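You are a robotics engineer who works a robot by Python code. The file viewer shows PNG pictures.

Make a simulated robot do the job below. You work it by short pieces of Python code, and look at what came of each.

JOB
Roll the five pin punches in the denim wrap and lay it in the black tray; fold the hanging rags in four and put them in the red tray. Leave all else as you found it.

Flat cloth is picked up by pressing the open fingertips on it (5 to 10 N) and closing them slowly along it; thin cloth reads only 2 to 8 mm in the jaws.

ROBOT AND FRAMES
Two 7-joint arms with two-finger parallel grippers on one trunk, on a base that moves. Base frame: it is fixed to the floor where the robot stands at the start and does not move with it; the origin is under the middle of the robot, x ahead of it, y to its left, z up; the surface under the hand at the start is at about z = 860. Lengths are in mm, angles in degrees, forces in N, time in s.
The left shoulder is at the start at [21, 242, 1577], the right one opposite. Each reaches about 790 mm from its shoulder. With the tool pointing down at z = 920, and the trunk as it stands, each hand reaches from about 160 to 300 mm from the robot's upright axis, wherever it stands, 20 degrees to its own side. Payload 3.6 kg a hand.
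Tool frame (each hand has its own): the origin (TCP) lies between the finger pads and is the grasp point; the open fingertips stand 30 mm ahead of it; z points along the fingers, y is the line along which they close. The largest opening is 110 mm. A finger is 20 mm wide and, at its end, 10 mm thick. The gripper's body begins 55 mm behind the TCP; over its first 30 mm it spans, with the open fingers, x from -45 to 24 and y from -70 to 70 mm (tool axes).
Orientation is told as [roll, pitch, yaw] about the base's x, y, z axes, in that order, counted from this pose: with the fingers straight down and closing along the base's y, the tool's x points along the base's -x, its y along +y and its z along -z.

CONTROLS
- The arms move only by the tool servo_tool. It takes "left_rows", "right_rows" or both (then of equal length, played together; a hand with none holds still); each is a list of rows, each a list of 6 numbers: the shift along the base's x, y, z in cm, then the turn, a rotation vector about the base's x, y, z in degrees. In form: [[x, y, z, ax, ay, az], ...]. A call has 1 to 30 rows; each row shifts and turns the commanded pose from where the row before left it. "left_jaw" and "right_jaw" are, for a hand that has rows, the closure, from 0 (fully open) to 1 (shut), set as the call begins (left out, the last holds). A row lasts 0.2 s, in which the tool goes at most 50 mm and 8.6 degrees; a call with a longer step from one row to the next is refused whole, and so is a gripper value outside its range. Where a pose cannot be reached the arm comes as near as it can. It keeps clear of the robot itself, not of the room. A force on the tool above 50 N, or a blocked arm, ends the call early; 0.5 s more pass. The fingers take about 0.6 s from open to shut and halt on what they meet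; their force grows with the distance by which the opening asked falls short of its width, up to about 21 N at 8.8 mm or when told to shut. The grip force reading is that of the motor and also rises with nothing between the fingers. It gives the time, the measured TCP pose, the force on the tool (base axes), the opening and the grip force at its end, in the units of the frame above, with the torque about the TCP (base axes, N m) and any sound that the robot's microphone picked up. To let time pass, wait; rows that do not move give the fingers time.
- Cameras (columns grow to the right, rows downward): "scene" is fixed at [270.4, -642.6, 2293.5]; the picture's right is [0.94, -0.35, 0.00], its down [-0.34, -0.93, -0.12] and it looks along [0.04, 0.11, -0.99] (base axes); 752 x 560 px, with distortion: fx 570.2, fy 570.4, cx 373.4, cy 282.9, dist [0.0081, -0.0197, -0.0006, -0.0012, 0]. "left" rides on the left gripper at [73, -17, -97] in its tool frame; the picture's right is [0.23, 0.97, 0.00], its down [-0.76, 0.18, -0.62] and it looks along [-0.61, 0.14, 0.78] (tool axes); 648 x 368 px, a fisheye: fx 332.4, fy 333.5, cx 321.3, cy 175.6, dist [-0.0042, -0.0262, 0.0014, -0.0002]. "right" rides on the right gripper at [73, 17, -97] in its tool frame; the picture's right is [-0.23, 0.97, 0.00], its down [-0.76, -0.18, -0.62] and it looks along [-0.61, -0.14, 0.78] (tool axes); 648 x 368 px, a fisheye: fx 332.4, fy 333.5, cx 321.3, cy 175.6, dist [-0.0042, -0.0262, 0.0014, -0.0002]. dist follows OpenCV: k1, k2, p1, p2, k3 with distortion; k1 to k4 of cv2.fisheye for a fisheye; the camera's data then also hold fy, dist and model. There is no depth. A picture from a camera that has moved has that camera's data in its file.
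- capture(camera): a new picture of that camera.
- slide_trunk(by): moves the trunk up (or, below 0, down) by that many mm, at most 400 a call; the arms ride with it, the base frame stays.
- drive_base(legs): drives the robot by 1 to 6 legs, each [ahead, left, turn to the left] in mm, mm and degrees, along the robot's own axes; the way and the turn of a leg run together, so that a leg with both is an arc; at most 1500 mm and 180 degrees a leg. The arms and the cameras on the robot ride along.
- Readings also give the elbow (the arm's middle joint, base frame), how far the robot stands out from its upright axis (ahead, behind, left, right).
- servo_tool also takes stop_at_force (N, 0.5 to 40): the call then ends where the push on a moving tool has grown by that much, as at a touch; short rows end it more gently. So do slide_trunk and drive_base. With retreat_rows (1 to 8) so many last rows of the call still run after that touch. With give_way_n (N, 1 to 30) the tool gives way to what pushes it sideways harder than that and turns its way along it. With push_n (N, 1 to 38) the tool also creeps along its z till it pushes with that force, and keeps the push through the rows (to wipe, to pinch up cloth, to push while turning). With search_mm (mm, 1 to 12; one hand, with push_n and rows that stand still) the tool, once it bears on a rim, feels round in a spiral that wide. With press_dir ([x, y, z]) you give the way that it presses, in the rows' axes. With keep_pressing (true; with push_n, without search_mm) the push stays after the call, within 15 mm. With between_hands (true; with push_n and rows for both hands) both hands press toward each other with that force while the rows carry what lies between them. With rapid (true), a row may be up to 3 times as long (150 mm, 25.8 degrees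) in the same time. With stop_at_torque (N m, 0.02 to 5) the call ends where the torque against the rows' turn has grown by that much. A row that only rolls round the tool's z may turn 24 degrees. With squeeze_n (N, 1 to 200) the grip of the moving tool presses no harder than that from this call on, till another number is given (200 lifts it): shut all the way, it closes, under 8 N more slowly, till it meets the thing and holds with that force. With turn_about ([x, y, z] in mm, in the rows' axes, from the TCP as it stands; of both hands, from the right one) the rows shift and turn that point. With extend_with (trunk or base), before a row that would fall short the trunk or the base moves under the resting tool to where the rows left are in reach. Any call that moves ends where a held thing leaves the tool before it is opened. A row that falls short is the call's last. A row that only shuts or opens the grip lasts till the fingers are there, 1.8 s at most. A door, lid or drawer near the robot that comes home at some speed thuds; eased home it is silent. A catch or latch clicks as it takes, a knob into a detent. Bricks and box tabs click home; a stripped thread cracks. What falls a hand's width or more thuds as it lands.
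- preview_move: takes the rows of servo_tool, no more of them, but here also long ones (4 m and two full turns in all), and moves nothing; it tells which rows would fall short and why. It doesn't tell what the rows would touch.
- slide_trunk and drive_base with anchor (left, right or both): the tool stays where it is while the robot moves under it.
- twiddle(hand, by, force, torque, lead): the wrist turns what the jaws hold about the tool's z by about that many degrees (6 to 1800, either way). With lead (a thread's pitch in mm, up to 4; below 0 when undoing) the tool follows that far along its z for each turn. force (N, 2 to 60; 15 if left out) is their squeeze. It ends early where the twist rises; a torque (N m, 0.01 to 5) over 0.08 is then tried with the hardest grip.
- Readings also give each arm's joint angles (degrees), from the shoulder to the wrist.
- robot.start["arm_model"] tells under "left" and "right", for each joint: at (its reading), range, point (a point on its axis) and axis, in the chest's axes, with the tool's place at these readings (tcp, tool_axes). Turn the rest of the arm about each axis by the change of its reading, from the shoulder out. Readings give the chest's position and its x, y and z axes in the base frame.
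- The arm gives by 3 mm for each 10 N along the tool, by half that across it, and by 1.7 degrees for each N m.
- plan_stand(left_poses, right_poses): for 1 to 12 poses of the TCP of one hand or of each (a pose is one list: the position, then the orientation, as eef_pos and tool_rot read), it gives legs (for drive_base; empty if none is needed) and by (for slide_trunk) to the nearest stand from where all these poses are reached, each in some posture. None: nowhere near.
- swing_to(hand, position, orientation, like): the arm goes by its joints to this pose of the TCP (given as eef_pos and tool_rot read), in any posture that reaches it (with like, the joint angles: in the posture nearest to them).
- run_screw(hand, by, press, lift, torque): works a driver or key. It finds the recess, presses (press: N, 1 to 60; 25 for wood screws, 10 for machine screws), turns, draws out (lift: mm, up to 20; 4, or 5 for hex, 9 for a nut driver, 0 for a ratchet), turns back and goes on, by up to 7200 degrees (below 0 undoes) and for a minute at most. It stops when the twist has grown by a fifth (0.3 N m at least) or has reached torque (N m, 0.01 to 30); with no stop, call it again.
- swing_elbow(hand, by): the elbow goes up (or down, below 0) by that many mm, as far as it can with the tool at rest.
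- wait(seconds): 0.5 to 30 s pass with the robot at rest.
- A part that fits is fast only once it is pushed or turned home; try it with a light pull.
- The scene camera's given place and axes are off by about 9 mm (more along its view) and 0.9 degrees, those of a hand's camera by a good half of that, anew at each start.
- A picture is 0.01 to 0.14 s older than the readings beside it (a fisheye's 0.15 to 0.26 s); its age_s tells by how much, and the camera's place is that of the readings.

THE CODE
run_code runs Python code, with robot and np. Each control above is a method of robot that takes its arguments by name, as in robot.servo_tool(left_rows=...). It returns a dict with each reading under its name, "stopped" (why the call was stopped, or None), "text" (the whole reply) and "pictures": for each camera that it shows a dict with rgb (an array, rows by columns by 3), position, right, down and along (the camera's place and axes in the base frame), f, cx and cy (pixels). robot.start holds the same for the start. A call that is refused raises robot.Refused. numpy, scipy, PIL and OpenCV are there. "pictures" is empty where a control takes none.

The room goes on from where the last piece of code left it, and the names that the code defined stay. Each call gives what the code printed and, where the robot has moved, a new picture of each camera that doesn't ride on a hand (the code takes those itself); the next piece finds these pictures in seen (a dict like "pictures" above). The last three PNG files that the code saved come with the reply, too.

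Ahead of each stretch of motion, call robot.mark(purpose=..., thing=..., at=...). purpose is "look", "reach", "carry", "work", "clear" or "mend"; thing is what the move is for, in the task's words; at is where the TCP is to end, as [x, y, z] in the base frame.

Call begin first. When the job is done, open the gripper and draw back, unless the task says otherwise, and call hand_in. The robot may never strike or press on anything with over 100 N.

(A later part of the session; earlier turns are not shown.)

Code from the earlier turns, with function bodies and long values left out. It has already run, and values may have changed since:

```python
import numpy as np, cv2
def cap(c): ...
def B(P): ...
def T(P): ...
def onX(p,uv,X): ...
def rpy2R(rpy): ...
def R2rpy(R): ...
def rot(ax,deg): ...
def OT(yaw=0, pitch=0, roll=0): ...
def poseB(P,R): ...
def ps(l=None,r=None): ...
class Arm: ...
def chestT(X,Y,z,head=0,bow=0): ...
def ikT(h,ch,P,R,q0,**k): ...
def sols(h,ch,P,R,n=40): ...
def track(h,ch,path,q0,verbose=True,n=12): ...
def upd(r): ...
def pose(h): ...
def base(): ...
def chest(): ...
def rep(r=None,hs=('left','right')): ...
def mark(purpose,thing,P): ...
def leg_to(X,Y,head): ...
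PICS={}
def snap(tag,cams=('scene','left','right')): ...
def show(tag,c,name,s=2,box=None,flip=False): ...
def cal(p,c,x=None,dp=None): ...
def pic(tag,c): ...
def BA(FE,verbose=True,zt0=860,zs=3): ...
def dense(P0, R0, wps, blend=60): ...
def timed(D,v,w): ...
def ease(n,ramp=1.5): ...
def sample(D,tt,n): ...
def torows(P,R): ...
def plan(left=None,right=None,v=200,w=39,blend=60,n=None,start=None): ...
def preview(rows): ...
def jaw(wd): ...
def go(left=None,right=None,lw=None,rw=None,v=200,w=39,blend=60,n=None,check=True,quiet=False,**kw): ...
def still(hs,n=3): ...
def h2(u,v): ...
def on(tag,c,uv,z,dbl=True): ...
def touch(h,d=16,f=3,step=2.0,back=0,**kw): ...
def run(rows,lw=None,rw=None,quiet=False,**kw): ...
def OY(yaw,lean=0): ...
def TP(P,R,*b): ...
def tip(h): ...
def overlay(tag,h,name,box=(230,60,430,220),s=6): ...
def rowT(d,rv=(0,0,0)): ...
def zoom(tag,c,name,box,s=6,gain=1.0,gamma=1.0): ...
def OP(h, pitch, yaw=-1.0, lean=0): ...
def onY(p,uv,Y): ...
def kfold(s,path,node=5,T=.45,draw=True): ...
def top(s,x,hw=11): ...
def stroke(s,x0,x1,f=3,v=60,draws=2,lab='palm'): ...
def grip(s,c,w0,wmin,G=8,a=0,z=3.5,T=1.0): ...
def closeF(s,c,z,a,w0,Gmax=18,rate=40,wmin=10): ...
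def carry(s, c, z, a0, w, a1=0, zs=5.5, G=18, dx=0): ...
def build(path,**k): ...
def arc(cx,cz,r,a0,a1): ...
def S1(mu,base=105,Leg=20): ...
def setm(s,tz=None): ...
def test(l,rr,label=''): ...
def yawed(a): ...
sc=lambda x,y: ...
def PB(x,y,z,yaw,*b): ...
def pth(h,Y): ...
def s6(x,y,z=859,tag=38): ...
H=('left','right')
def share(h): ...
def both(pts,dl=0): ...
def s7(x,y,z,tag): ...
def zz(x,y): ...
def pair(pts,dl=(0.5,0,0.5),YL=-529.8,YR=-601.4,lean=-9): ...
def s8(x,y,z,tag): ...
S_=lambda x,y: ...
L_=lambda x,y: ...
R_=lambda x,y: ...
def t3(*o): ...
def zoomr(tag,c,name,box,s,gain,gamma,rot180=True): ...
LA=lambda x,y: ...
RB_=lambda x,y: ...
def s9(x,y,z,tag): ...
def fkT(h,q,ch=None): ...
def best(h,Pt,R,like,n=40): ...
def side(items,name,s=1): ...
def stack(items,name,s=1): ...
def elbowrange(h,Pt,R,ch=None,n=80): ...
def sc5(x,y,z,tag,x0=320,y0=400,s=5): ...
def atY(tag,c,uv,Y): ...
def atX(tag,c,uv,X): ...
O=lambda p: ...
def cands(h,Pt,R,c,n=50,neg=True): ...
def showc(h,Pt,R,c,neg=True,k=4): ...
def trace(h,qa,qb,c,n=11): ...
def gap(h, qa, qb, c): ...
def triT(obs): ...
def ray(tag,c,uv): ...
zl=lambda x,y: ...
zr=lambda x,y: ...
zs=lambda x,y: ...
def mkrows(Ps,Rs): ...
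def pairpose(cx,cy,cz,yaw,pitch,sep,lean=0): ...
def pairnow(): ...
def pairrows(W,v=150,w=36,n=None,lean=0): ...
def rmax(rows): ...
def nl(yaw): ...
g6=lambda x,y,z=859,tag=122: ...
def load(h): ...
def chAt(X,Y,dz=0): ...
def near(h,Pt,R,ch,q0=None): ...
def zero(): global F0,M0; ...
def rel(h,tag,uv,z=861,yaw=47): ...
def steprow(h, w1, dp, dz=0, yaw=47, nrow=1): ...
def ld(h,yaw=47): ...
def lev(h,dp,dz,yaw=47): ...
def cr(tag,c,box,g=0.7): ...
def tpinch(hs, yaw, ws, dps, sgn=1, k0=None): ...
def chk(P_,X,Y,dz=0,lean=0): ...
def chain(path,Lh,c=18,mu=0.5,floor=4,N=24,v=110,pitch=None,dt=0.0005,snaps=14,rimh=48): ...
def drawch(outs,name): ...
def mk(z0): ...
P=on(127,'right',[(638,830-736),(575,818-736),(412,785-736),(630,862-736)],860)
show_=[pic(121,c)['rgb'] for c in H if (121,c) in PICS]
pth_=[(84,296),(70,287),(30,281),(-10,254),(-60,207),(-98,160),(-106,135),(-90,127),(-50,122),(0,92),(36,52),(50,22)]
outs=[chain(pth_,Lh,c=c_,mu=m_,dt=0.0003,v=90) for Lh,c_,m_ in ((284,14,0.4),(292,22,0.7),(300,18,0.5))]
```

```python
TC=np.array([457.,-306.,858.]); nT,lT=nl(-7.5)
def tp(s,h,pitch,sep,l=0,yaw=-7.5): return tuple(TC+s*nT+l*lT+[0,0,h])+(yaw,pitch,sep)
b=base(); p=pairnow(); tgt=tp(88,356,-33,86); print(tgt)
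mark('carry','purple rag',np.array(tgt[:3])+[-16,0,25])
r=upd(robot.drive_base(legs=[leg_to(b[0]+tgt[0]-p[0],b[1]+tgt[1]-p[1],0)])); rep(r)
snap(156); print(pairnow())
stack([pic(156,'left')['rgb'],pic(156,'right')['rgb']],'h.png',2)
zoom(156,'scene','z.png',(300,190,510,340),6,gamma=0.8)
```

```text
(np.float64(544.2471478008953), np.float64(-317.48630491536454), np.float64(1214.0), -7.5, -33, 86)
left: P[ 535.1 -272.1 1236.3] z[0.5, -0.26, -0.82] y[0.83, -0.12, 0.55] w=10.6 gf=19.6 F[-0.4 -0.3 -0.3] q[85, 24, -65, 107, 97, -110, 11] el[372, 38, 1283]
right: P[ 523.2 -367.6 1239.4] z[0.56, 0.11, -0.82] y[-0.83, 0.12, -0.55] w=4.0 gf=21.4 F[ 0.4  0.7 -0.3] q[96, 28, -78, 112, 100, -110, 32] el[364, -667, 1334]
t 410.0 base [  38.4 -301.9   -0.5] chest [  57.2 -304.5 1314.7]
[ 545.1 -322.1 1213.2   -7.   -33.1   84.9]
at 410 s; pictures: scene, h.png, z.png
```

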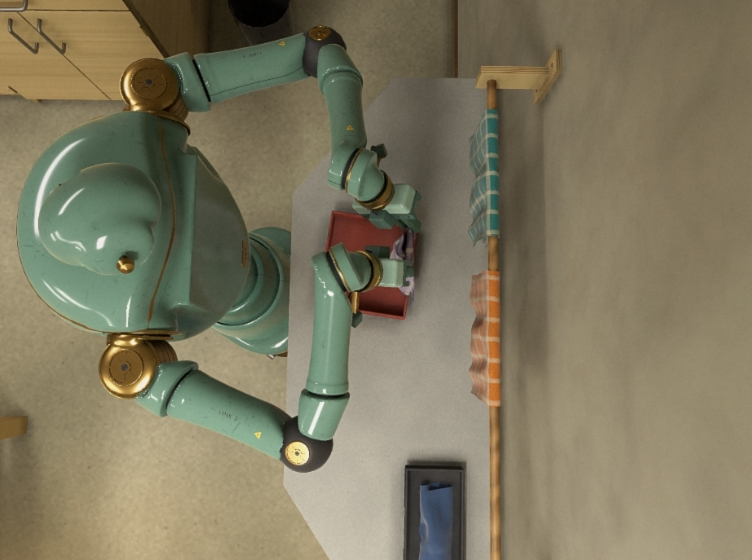

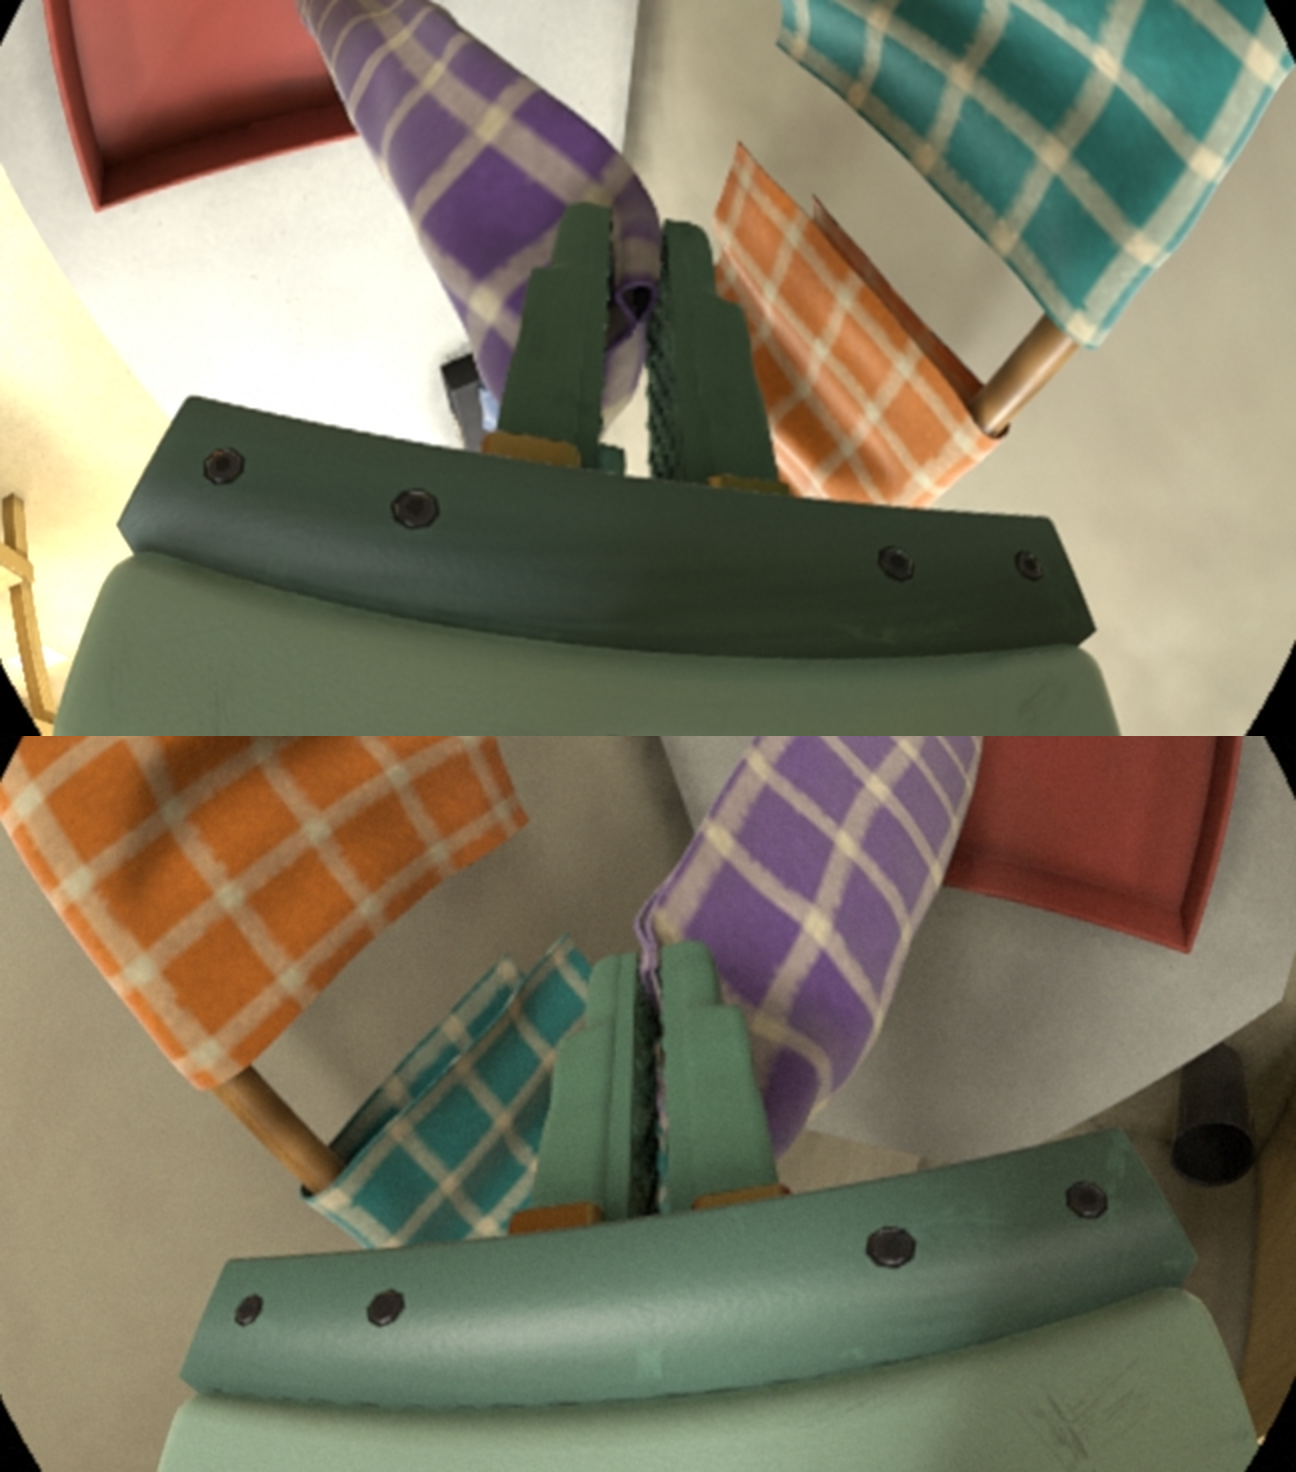

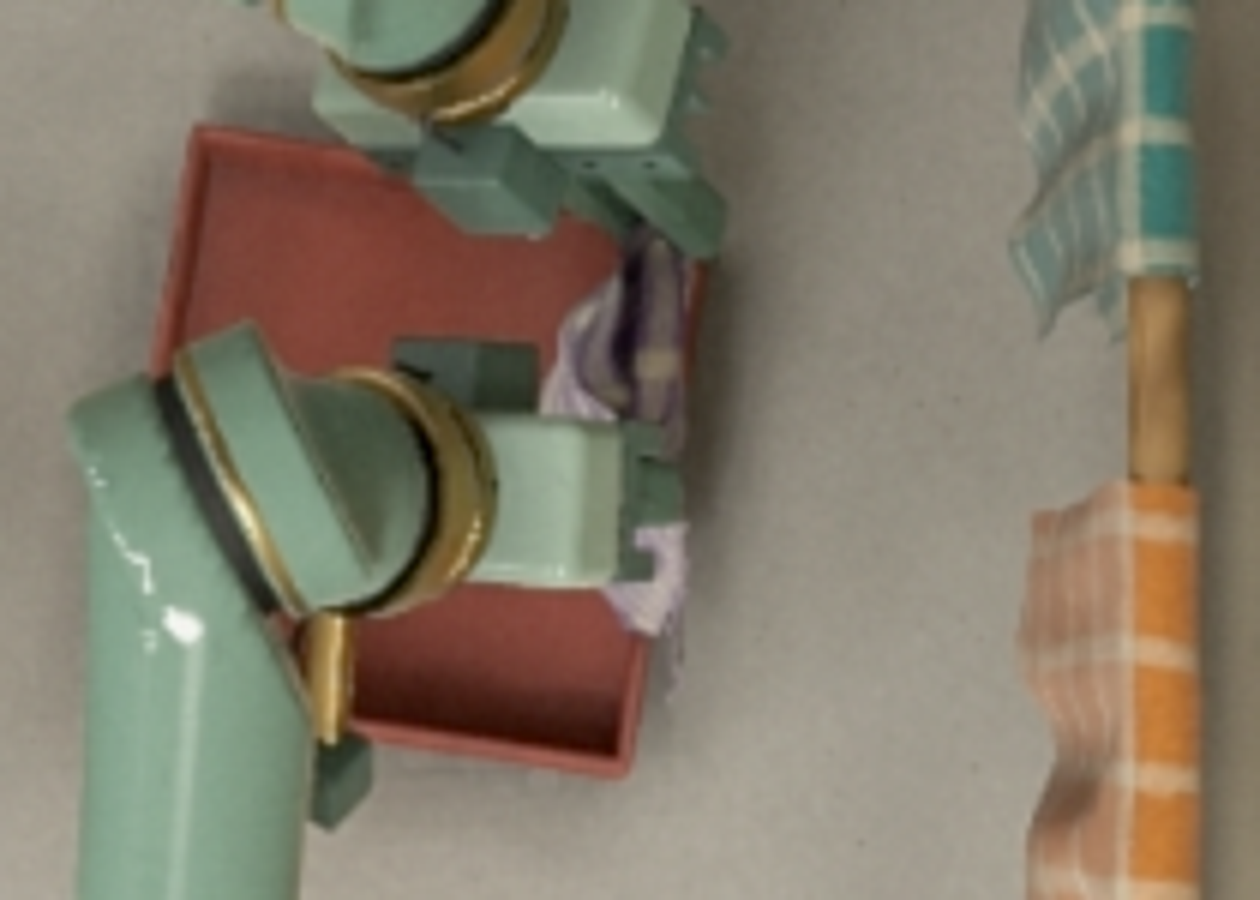

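```python
snap(157,['scene'])
zoom(157,'scene','z.png',(370,215,440,315),10,gamma=0.8)
def ts(P): d=np.array(P)-TC; return round(float(d@nT),1),round(float(d@lT),1)
for x,y in [(655,635),(672,700),(540,410),(605,590),(560,330)]: print((x,y),ts(sc5(x,y,922,156,300,190,6)))
for x,y in [(195,125),(632,778),(618,755),(712,262)]: print('rim',ts(sc5(x,y,906,156,300,190,6)))
print(ts(tip('left')),ts(tip('right')))
```

```text
(655, 635) (108.2, -63.3)
(672, 700) (118.5, -88.3)
(540, 410) (49.6, 20.6)
(605, 590) (85.8, -48.2)
(560, 330) (53.1, 54.2)
rim (-108.2, 120.7)
rim (107.5, -120.7)
rim (100.7, -112.2)
rim (111.1, 94.0)
(89.0, 38.0) (89.8, -46.9)
at 411 s; pictures: z.png
```

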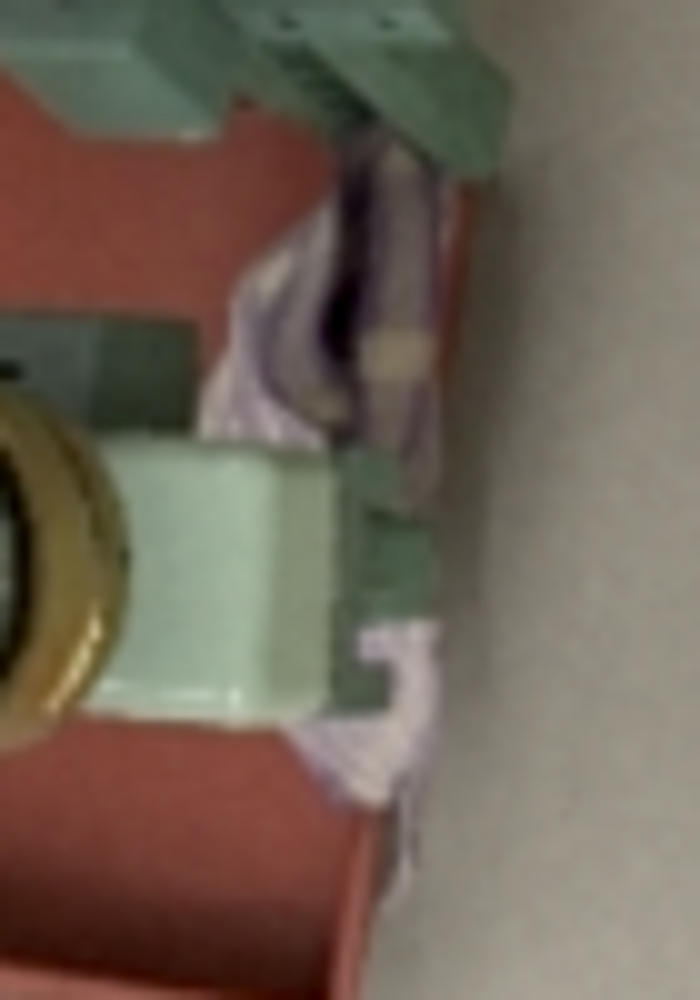

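```python
W=[tp(71,340,-32,89,8),tp(62,303,-30,90,10),tp(48,288,-28,90,10),tp(5,282,-24,90,10),tp(-35,257,-19,90,10),tp(-80,212,-13,90,10),tp(-108,165,-8,90,10)]
rows=pairrows(W,v=85,w=30,lean=-11)
print(len(rows['left']),rmax(rows)); t_=preview(rows); print(t_); assert 'every row' in t_
mark('work','purple rag',np.array(W[-1][:3])+[0,0,30])
r=run(rows)
snap(158); print(pairnow())
stack([pic(158,'left')['rgb'],pic(158,'right')['rgb']],'h.png',2)
zoom(158,'scene','z.png',(290,190,450,340),6,gamma=0.8)
```

```text
19 {'left': (19, 17, np.float64(1.8)), 'right': (19, 18, np.float64(1.8))}
every row is in reach
NOTE ['stops so far: 1']
left: P[ 353.9 -230.6 1052.7] z[0.11, -0.21, -0.97] y[0.98, -0.13, 0.14] w=10.2 gf=19.5 F[-0.3 -0.7  0.3] q[66, 36, -79, 133, 97, -108, 29] el[320, 95, 1194]
right: P[ 340.6 -331.1 1052.9] z[0.16, 0.17, -0.97] y[-0.98, 0.13, -0.14] w=4.0 gf=21.3 F[ 0.6  1.3 -0.2] q[78, 24, -93, 130, 94, -103, 55] el[361, -650, 1234]
t 415.9 base [  38.4 -301.8   -0.5] chest [  57.1 -304.  1314.5]
[ 351.4 -281.4 1023.7   -7.6   -8.1   89.8]
at 416 s; pictures: scene, h.png, z.png
```

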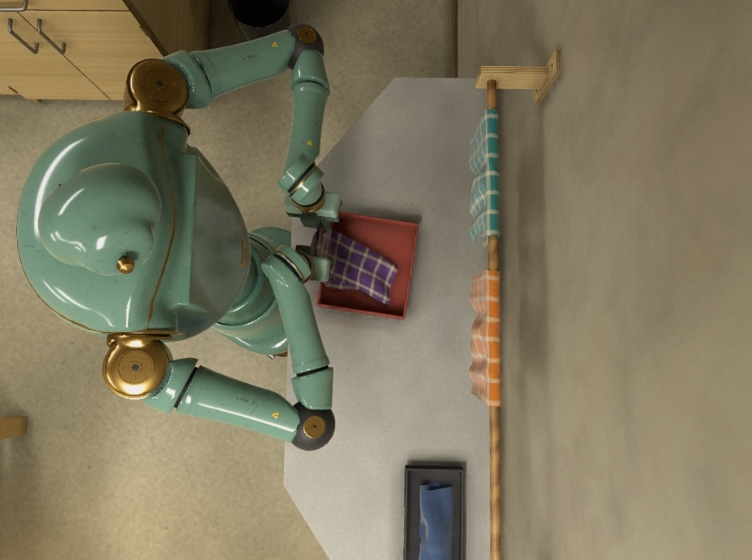

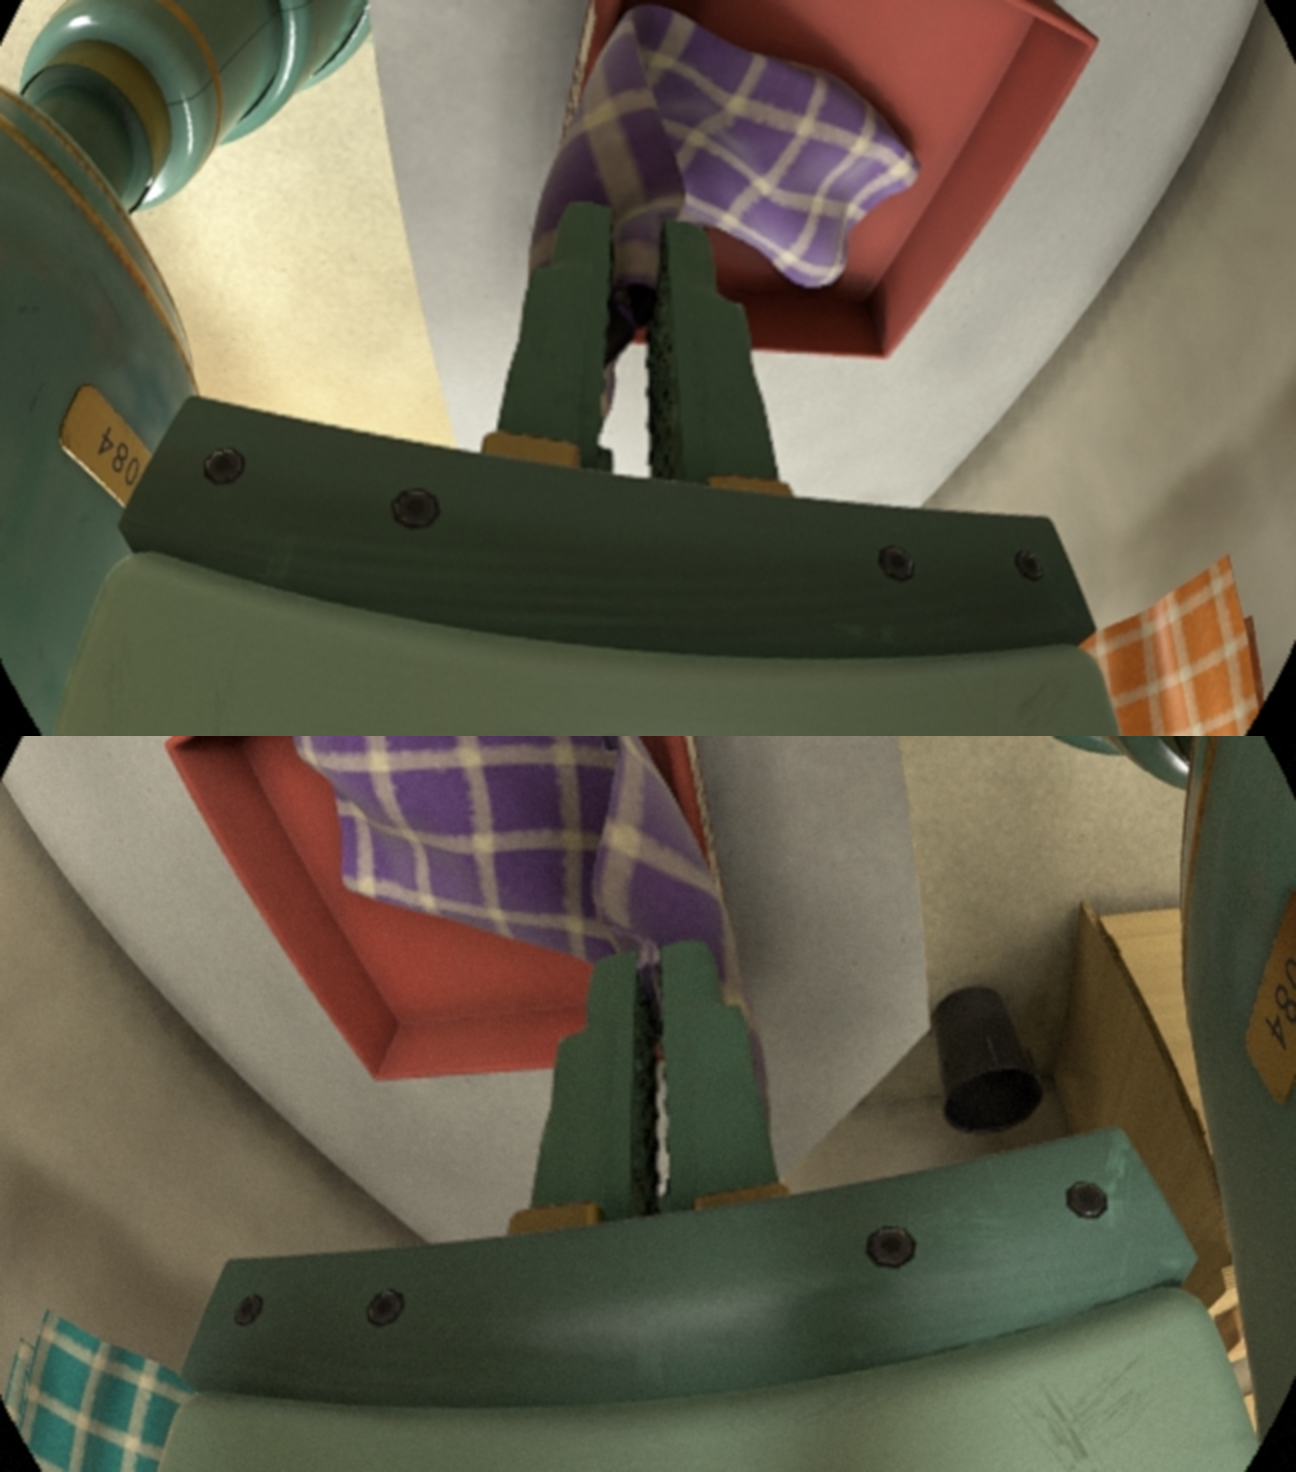

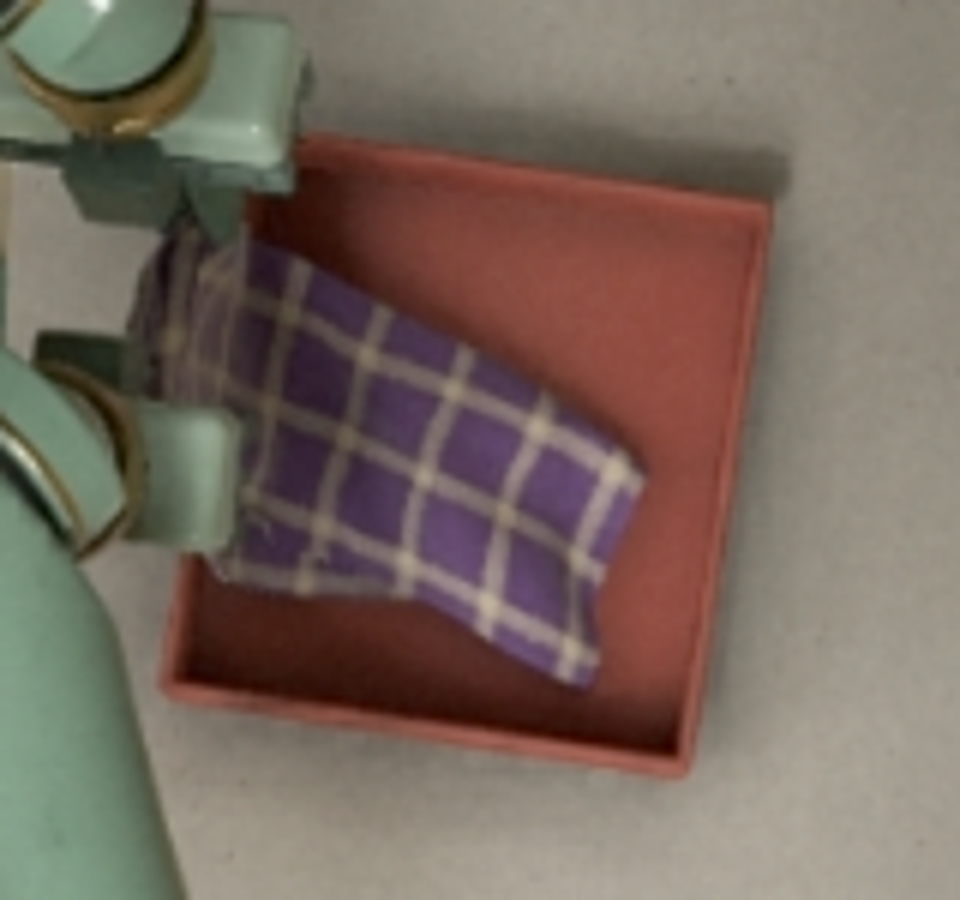

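```python
for X,Y in [(-30,-700)]:
    for P_ in [(305,-714,1215,10,-12,90),(305,-714,1215,10,-25,90),(300,-714,1154,10,-15,90),(575,-665,875,10,-30,90),(545,-670,875,10,-30,90)]:
        print(P_); chk(P_,X,Y,0,-11)
    for P_,yaw,pit in [((400,-780,861),-80,3),((375,-640,1020),-80,0),((350,-520,875),-80,-15)]:
        print(P_,near('left',np.array(P_,float),OP('left',pit,yaw),chAt(X,Y)))
    chk((385,-620,861,10,-3,235),X,Y); chk((400,-620,1215,30,-25,235),X,Y)
```

```text
(305, -714, 1215, 10, -12, 90)
   left ([103, 24, -75, 128, 132, -116, 62], np.float64(0.1), np.float64(0.0), [300.0, -358.0, 1369.0])
   right ([102, 33, -75, 127, 131, -108, 29], np.float64(0.0), np.float64(0.0), [280.0, -1090.0, 1363.0])
(305, -714, 1215, 10, -25, 90)
   left ([106, 21, -78, 135, 125, -121, 73], np.float64(0.0), np.float64(0.0), [302.0, -374.0, 1386.0])
   right ([101, 34, -75, 137, 118, -108, 35], np.float64(0.0), np.float64(0.0), [278.0, -1096.0, 1359.0])
(300, -714, 1154, 10, -15, 90)
   left ([94, 24, -79, 134, 119, -117, 67], np.float64(0.0), np.float64(0.0), [307.0, -362.0, 1322.0])
   right ([93, 34, -79, 134, 116, -105, 31], np.float64(0.0), np.float64(0.0), [282.0, -1095.0, 1320.0])
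(575, -665, 875, 10, -30, 90)
   left ([53, 16, -71, 69, 48, -67, -7], np.float64(0.1), np.float64(0.0), [251.0, -400.0, 1124.0])
   right ([63, 7, -85, 52, 66, -50, -36], np.float64(0.0), np.float64(0.0), [280.0, -951.0, 1159.0])
(545, -670, 875, 10, -30, 90)
   left ([51, 19, -73, 77, 47, -71, 0], np.float64(0.0), np.float64(0.0), [242.0, -385.0, 1117.0])
   right ([62, 12, -87, 64, 60, -53, -25], np.float64(0.1), np.float64(0.0), [274.0, -982.0, 1154.0])
(400, -780, 861) ([58, -11, -82, 53, 84, -101, -75], np.float64(0.2), np.float64(0.0), [258.0, -548.0, 1145.0])
(375, -640, 1020) ([70, 23, -76, 104, 113, -123, -50], np.float64(0.0), np.float64(0.0), [287.0, -367.0, 1203.0])
(350, -520, 875) ([45, 49, -72, 108, 84, -79, -93], np.float64(0.0), np.float64(0.0), [166.0, -242.0, 1153.0])
   left ([50, 42, -77, 103, 81, -95, 10], np.float64(0.0), np.float64(0.0), [195.0, -272.0, 1145.0])
   right ([63, 14, -92, 81, 86, -90, -2], np.float64(0.0), np.float64(0.0), [276.0, -990.0, 1159.0])
   left ([113, 42, -88, 134, 137, -131, 77], np.float64(0.0), np.float64(0.0), [247.0, -276.0, 1401.0])
   right ([94, 22, -73, 102, 111, -110, -6], np.float64(0.0), np.float64(0.0), [307.0, -1035.0, 1328.0])
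at 416 s; pictures: none, as the robot has not moved
```

```python
W=[(365,-286,1080,-5,-12,90),(378,-292,1170,3,-16,90),(375,-296,1222,10,-17,90)]
rows=pairrows(W,v=170,w=30,lean=-11); t_=preview(rows); print(len(rows['left']),t_); assert 'every row' in t_
mark('mend','purple rag',(305,-714,1250))
r=run(rows,quiet=True)
r=upd(robot.drive_base(legs=[leg_to(-28,-720,0)])); rep(r); print(pairnow())
snap(159,['scene'])
zoom(159,'scene','z.png',(240,200,470,490),4,gamma=0.8)
```

```text
8 every row is in reach
NOTE ['stops so far: 1']
left: P[ 293.3 -655.6 1250.4] z[0.32, -0.13, -0.94] y[0.94, 0.18, 0.29] w=10.2 gf=18.9 F[ 0.1 -2.1 -0.4] q[107, 28, -76, 133, 130, -115, 62] el[287, -349, 1387]
right: P[ 311.6 -755.5 1249.8] z[0.25, 0.24, -0.94] y[-0.94, -0.18, -0.29] w=4.0 gf=21.0 F[-0.1  2.4 -0.1] q[102, 29, -74, 128, 127, -110, 34] el[300, -1082, 1364]
t 421.3 base [ -28.  -719.2    0.4] chest [  -6.  -716.9 1312.7]
[ 311.  -703.9 1221.9   10.4  -17.    90.1]
at 421 s; pictures: scene, z.png
```

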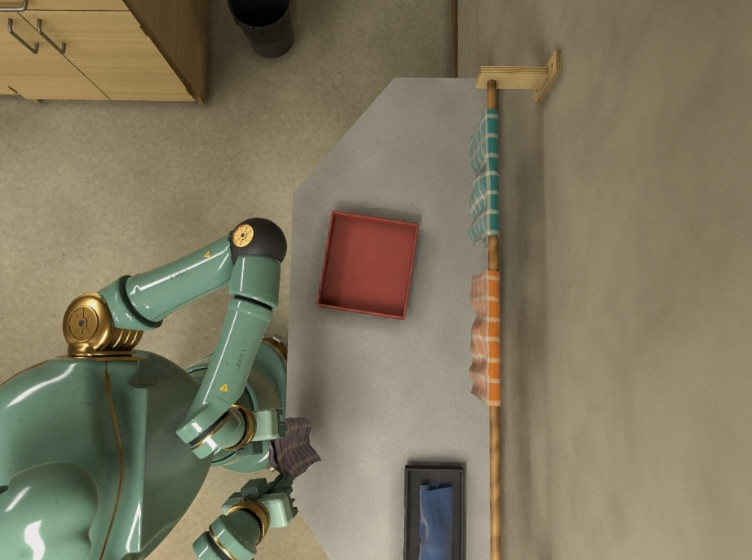

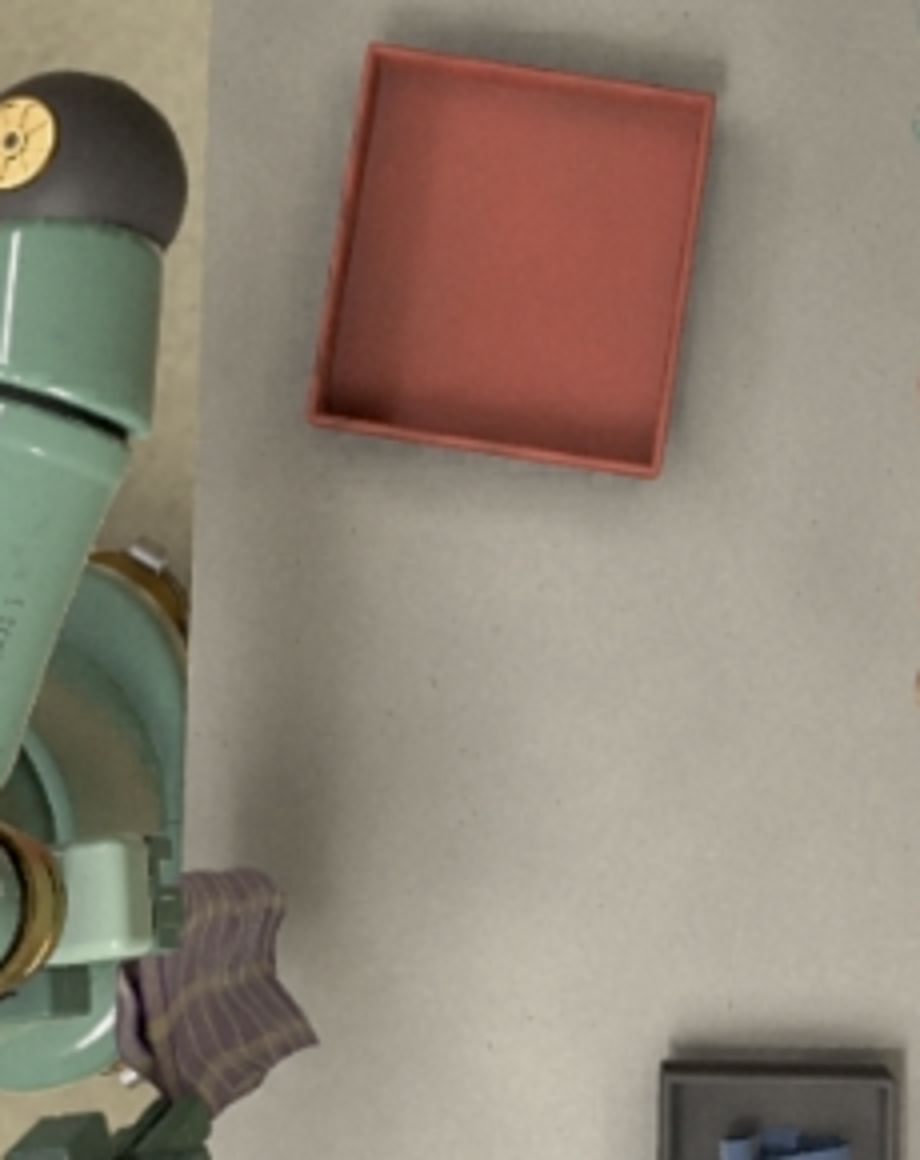

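```python
n5,l5=nl(10); c=np.array([311,-704,0.])
def sp(s,z,pitch,sep=88): return tuple(c+s*n5+[0,0,z])+(10,pitch,sep)
W=[sp(-25,1172,-14),sp(-10,1146,-15),sp(75,1135,-22),sp(165,1095,-30),sp(235,1020,-38),sp(288,940,-43),sp(312,892,-44)]
rows=pairrows(W,v=125,w=30,lean=-11); t_=preview(rows); print(len(rows['left']),t_); assert 'every row' in t_
mark('mend','purple rag',np.array(W[-1][:3])+[-20,0,22])
r=run(rows)
snap(160)
stack([pic(160,'left')['rgb'],pic(160,'right')['rgb']],'h.png',2)
zoom(160,'scene','z.png',(280,330,470,490),6,gamma=0.8)
```

```text
23 every row is in reach
NOTE ['stops so far: 1']
left: P[ 589.2 -604.7  911.9] z[0.71, -0.07, -0.7] y[0.71, 0.12, 0.7] w=10.2 gf=19.1 F[-0.9 -0.8 -0.3] q[59, 19, -84, 68, 32, -55, 4] el[262, -398, 1143]
right: P[ 606.8 -702.3  913. ] z[0.64, 0.31, -0.71] y[-0.71, -0.12, -0.69] w=4.0 gf=21.0 F[ 0.5  0.5 -0.2] q[60, 3, -80, 47, 42, -39, -30] el[281, -941, 1144]
t 428.0 base [ -28.  -719.2    0.4] chest [  -6.1 -717.3 1312.6]
at 428 s; pictures: scene, h.png, z.png
```

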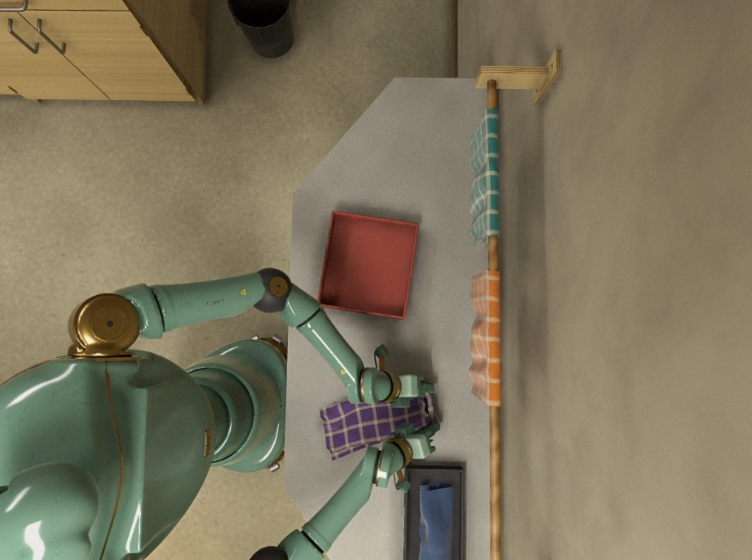

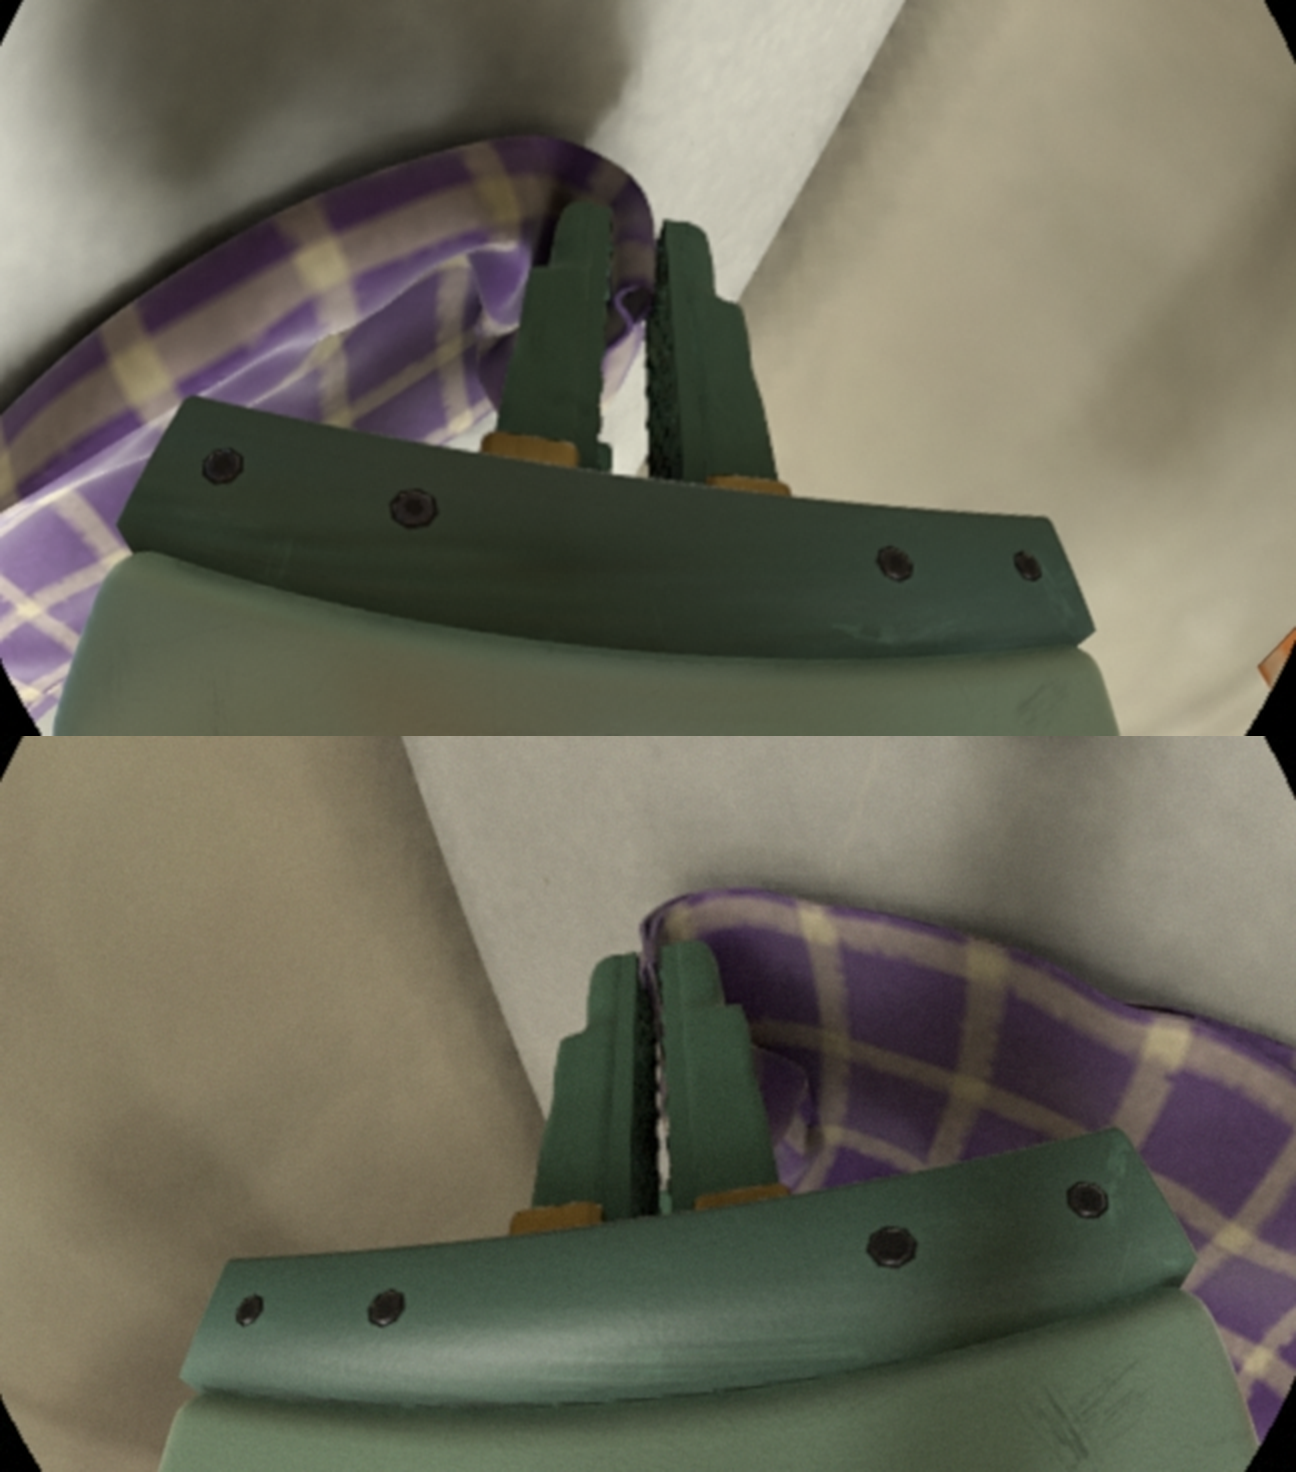

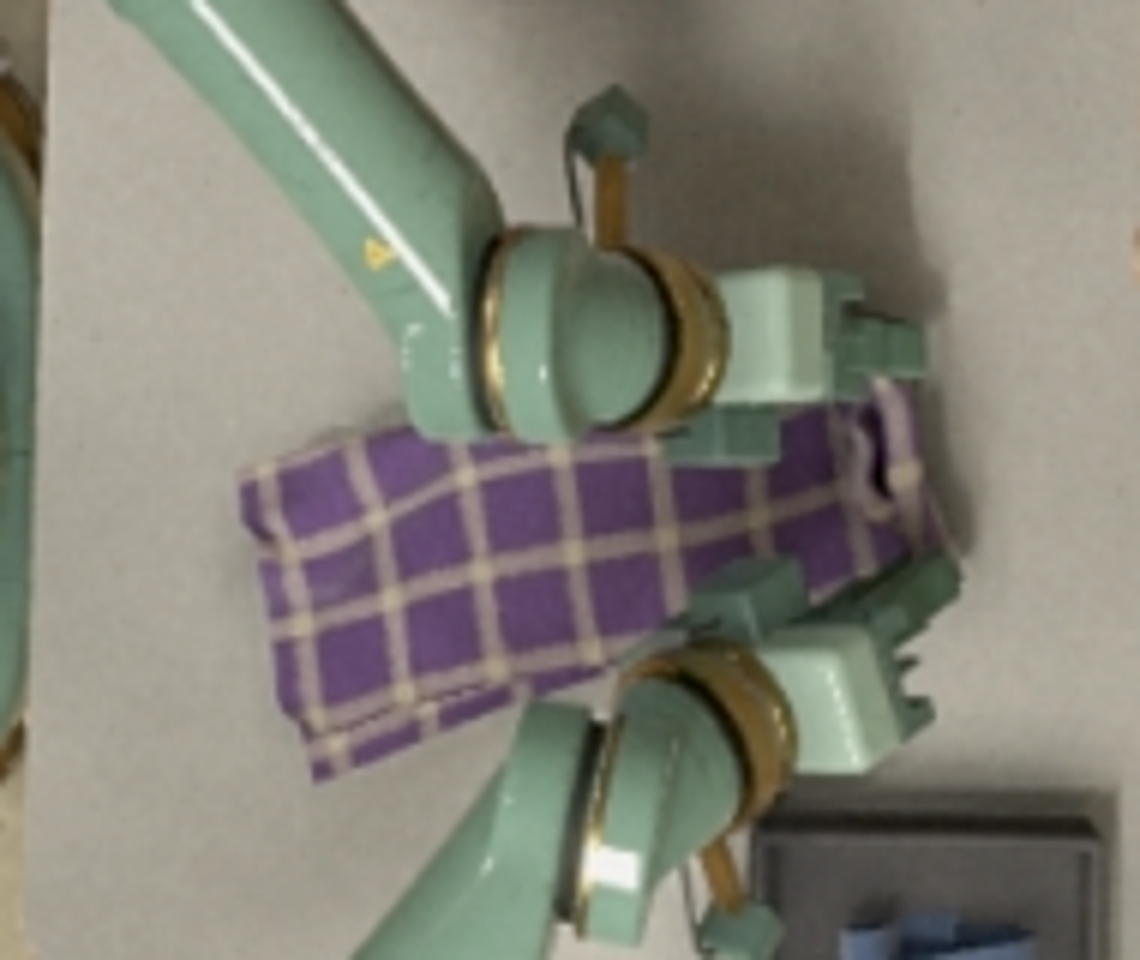

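```python
zoom(160,'scene','z.png',(310,390,380,470),13,gamma=0.8)
def ss(P): d=np.array(P)-c; return round(float(d@n5),1),round(float(d@l5),1)
for x,y in [(238,475),(298,735),(313,783),(410,425),(520,702),(620,660),(260,468),(290,550),(298,625),(318,718),(338,750)]: 
    P=sc5(x,y,862,160,280,330,6); print((x,y),P,ss(P))
print(ss(tip('left')),ss(tip('right')),pairnow())
```

```text
(238, 475) [ 340.5 -660.4  862. ] (36.6, 37.8)
(298, 735) [ 367.4 -764.   862. ] (45.1, -68.9)
(313, 783) [ 373.9 -782.9  862. ] (48.3, -88.7)
(410, 425) [ 410.8 -639.3  862. ] (109.5, 46.4)
(520, 702) [ 457.6 -749.7  862. ] (136.4, -70.5)
(620, 660) [ 498.2 -732.5  862. ] (179.4, -60.6)
(260, 468) [ 349.5 -657.5  862. ] (46.0, 39.1)
(290, 550) [ 362.5 -690.3  862. ] (53.1, 4.6)
(298, 625) [ 366.4 -720.3  862. ] (51.8, -25.6)
(318, 718) [ 375.4 -757.2  862. ] (54.2, -63.5)
(338, 750) [ 383.8 -769.8  862. ] (60.3, -77.4)
(311.8, 43.7) (312.0, -44.0) [ 618.2 -650.   891.3   10.2  -44.    87.7]
at 428 s; pictures: z.png
```

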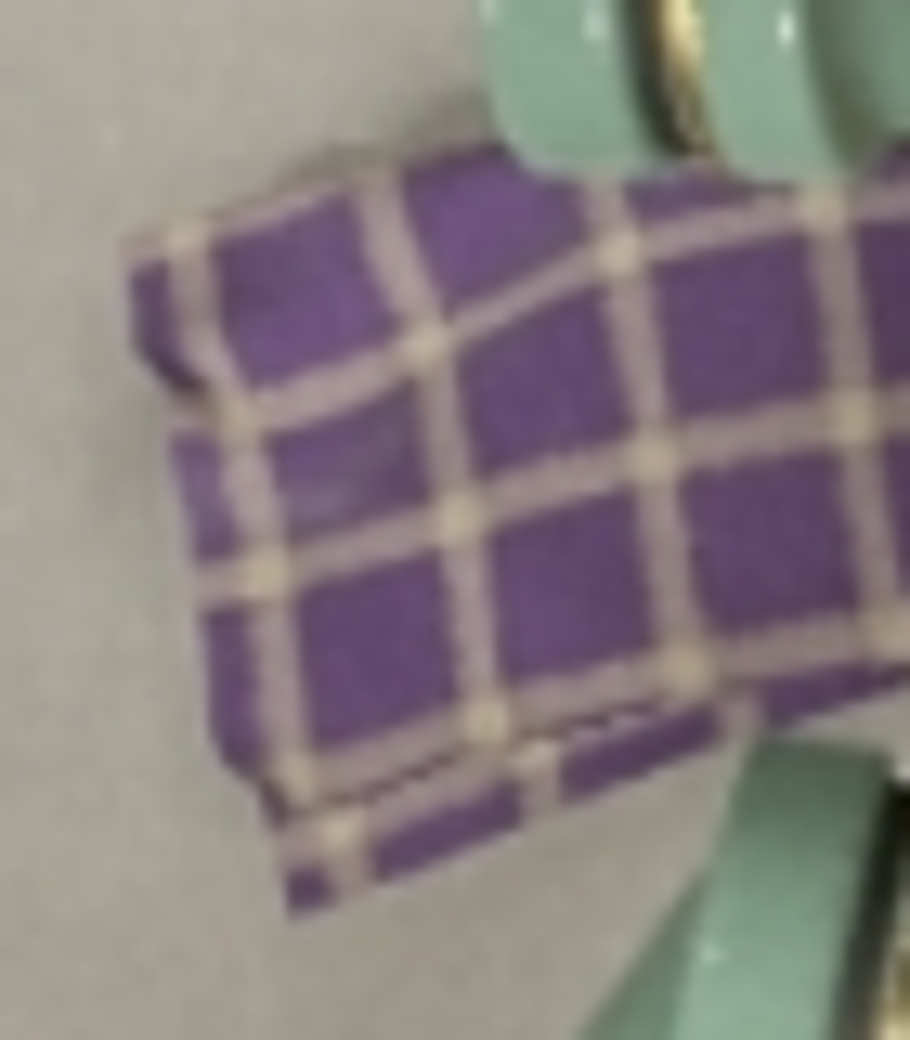

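```python
def sp(s,l,z,yaw,pitch,sep=88): return tuple(c+s*n5+l*l5+[0,0,z])+(yaw,pitch,sep)
W=[sp(285,-3,942,10,-40),sp(218,-8,974,11,-34),sp(148,-14,957,13,-28),sp(102,-18,914,14,-24),sp(80,-20,876,15,-22)]
rows=pairrows(W,v=115,w=30,lean=-11); t_=preview(rows); print(len(rows['left']),t_); assert 'every row' in t_
mark('work','purple rag',np.array(W[-1][:3])+[-10,0,28])
r=run(rows)
snap(161)
stack([pic(161,'left')['rgb'],pic(161,'right')['rgb']],'h.png',2)
zoom(161,'scene','z.png',(280,330,470,490),6,gamma=0.8)
```

```text
15 every row is in reach
NOTE ['stops so far: 1']
left: P[ 368.9 -664.6  904.1] z[0.4, -0.09, -0.91] y[0.9, 0.24, 0.37] w=10.2 gf=19.2 F[-0.1 -0.  -0.5] q[52, 25, -88, 107, 54, -94, 36] el[230, -368, 1115]
right: P[ 395.3 -760.7  903.2] z[0.31, 0.28, -0.91] y[-0.9, -0.24, -0.37] w=4.0 gf=21.3 F[ 0.5  0.3 -0.2] q[52, 29, -84, 102, 59, -74, -8] el[236, -1081, 1125]
t 431.4 base [ -28.  -719.2    0.4] chest [  -6.1 -717.7 1312. ]
at 431 s; pictures: scene, h.png, z.png
```

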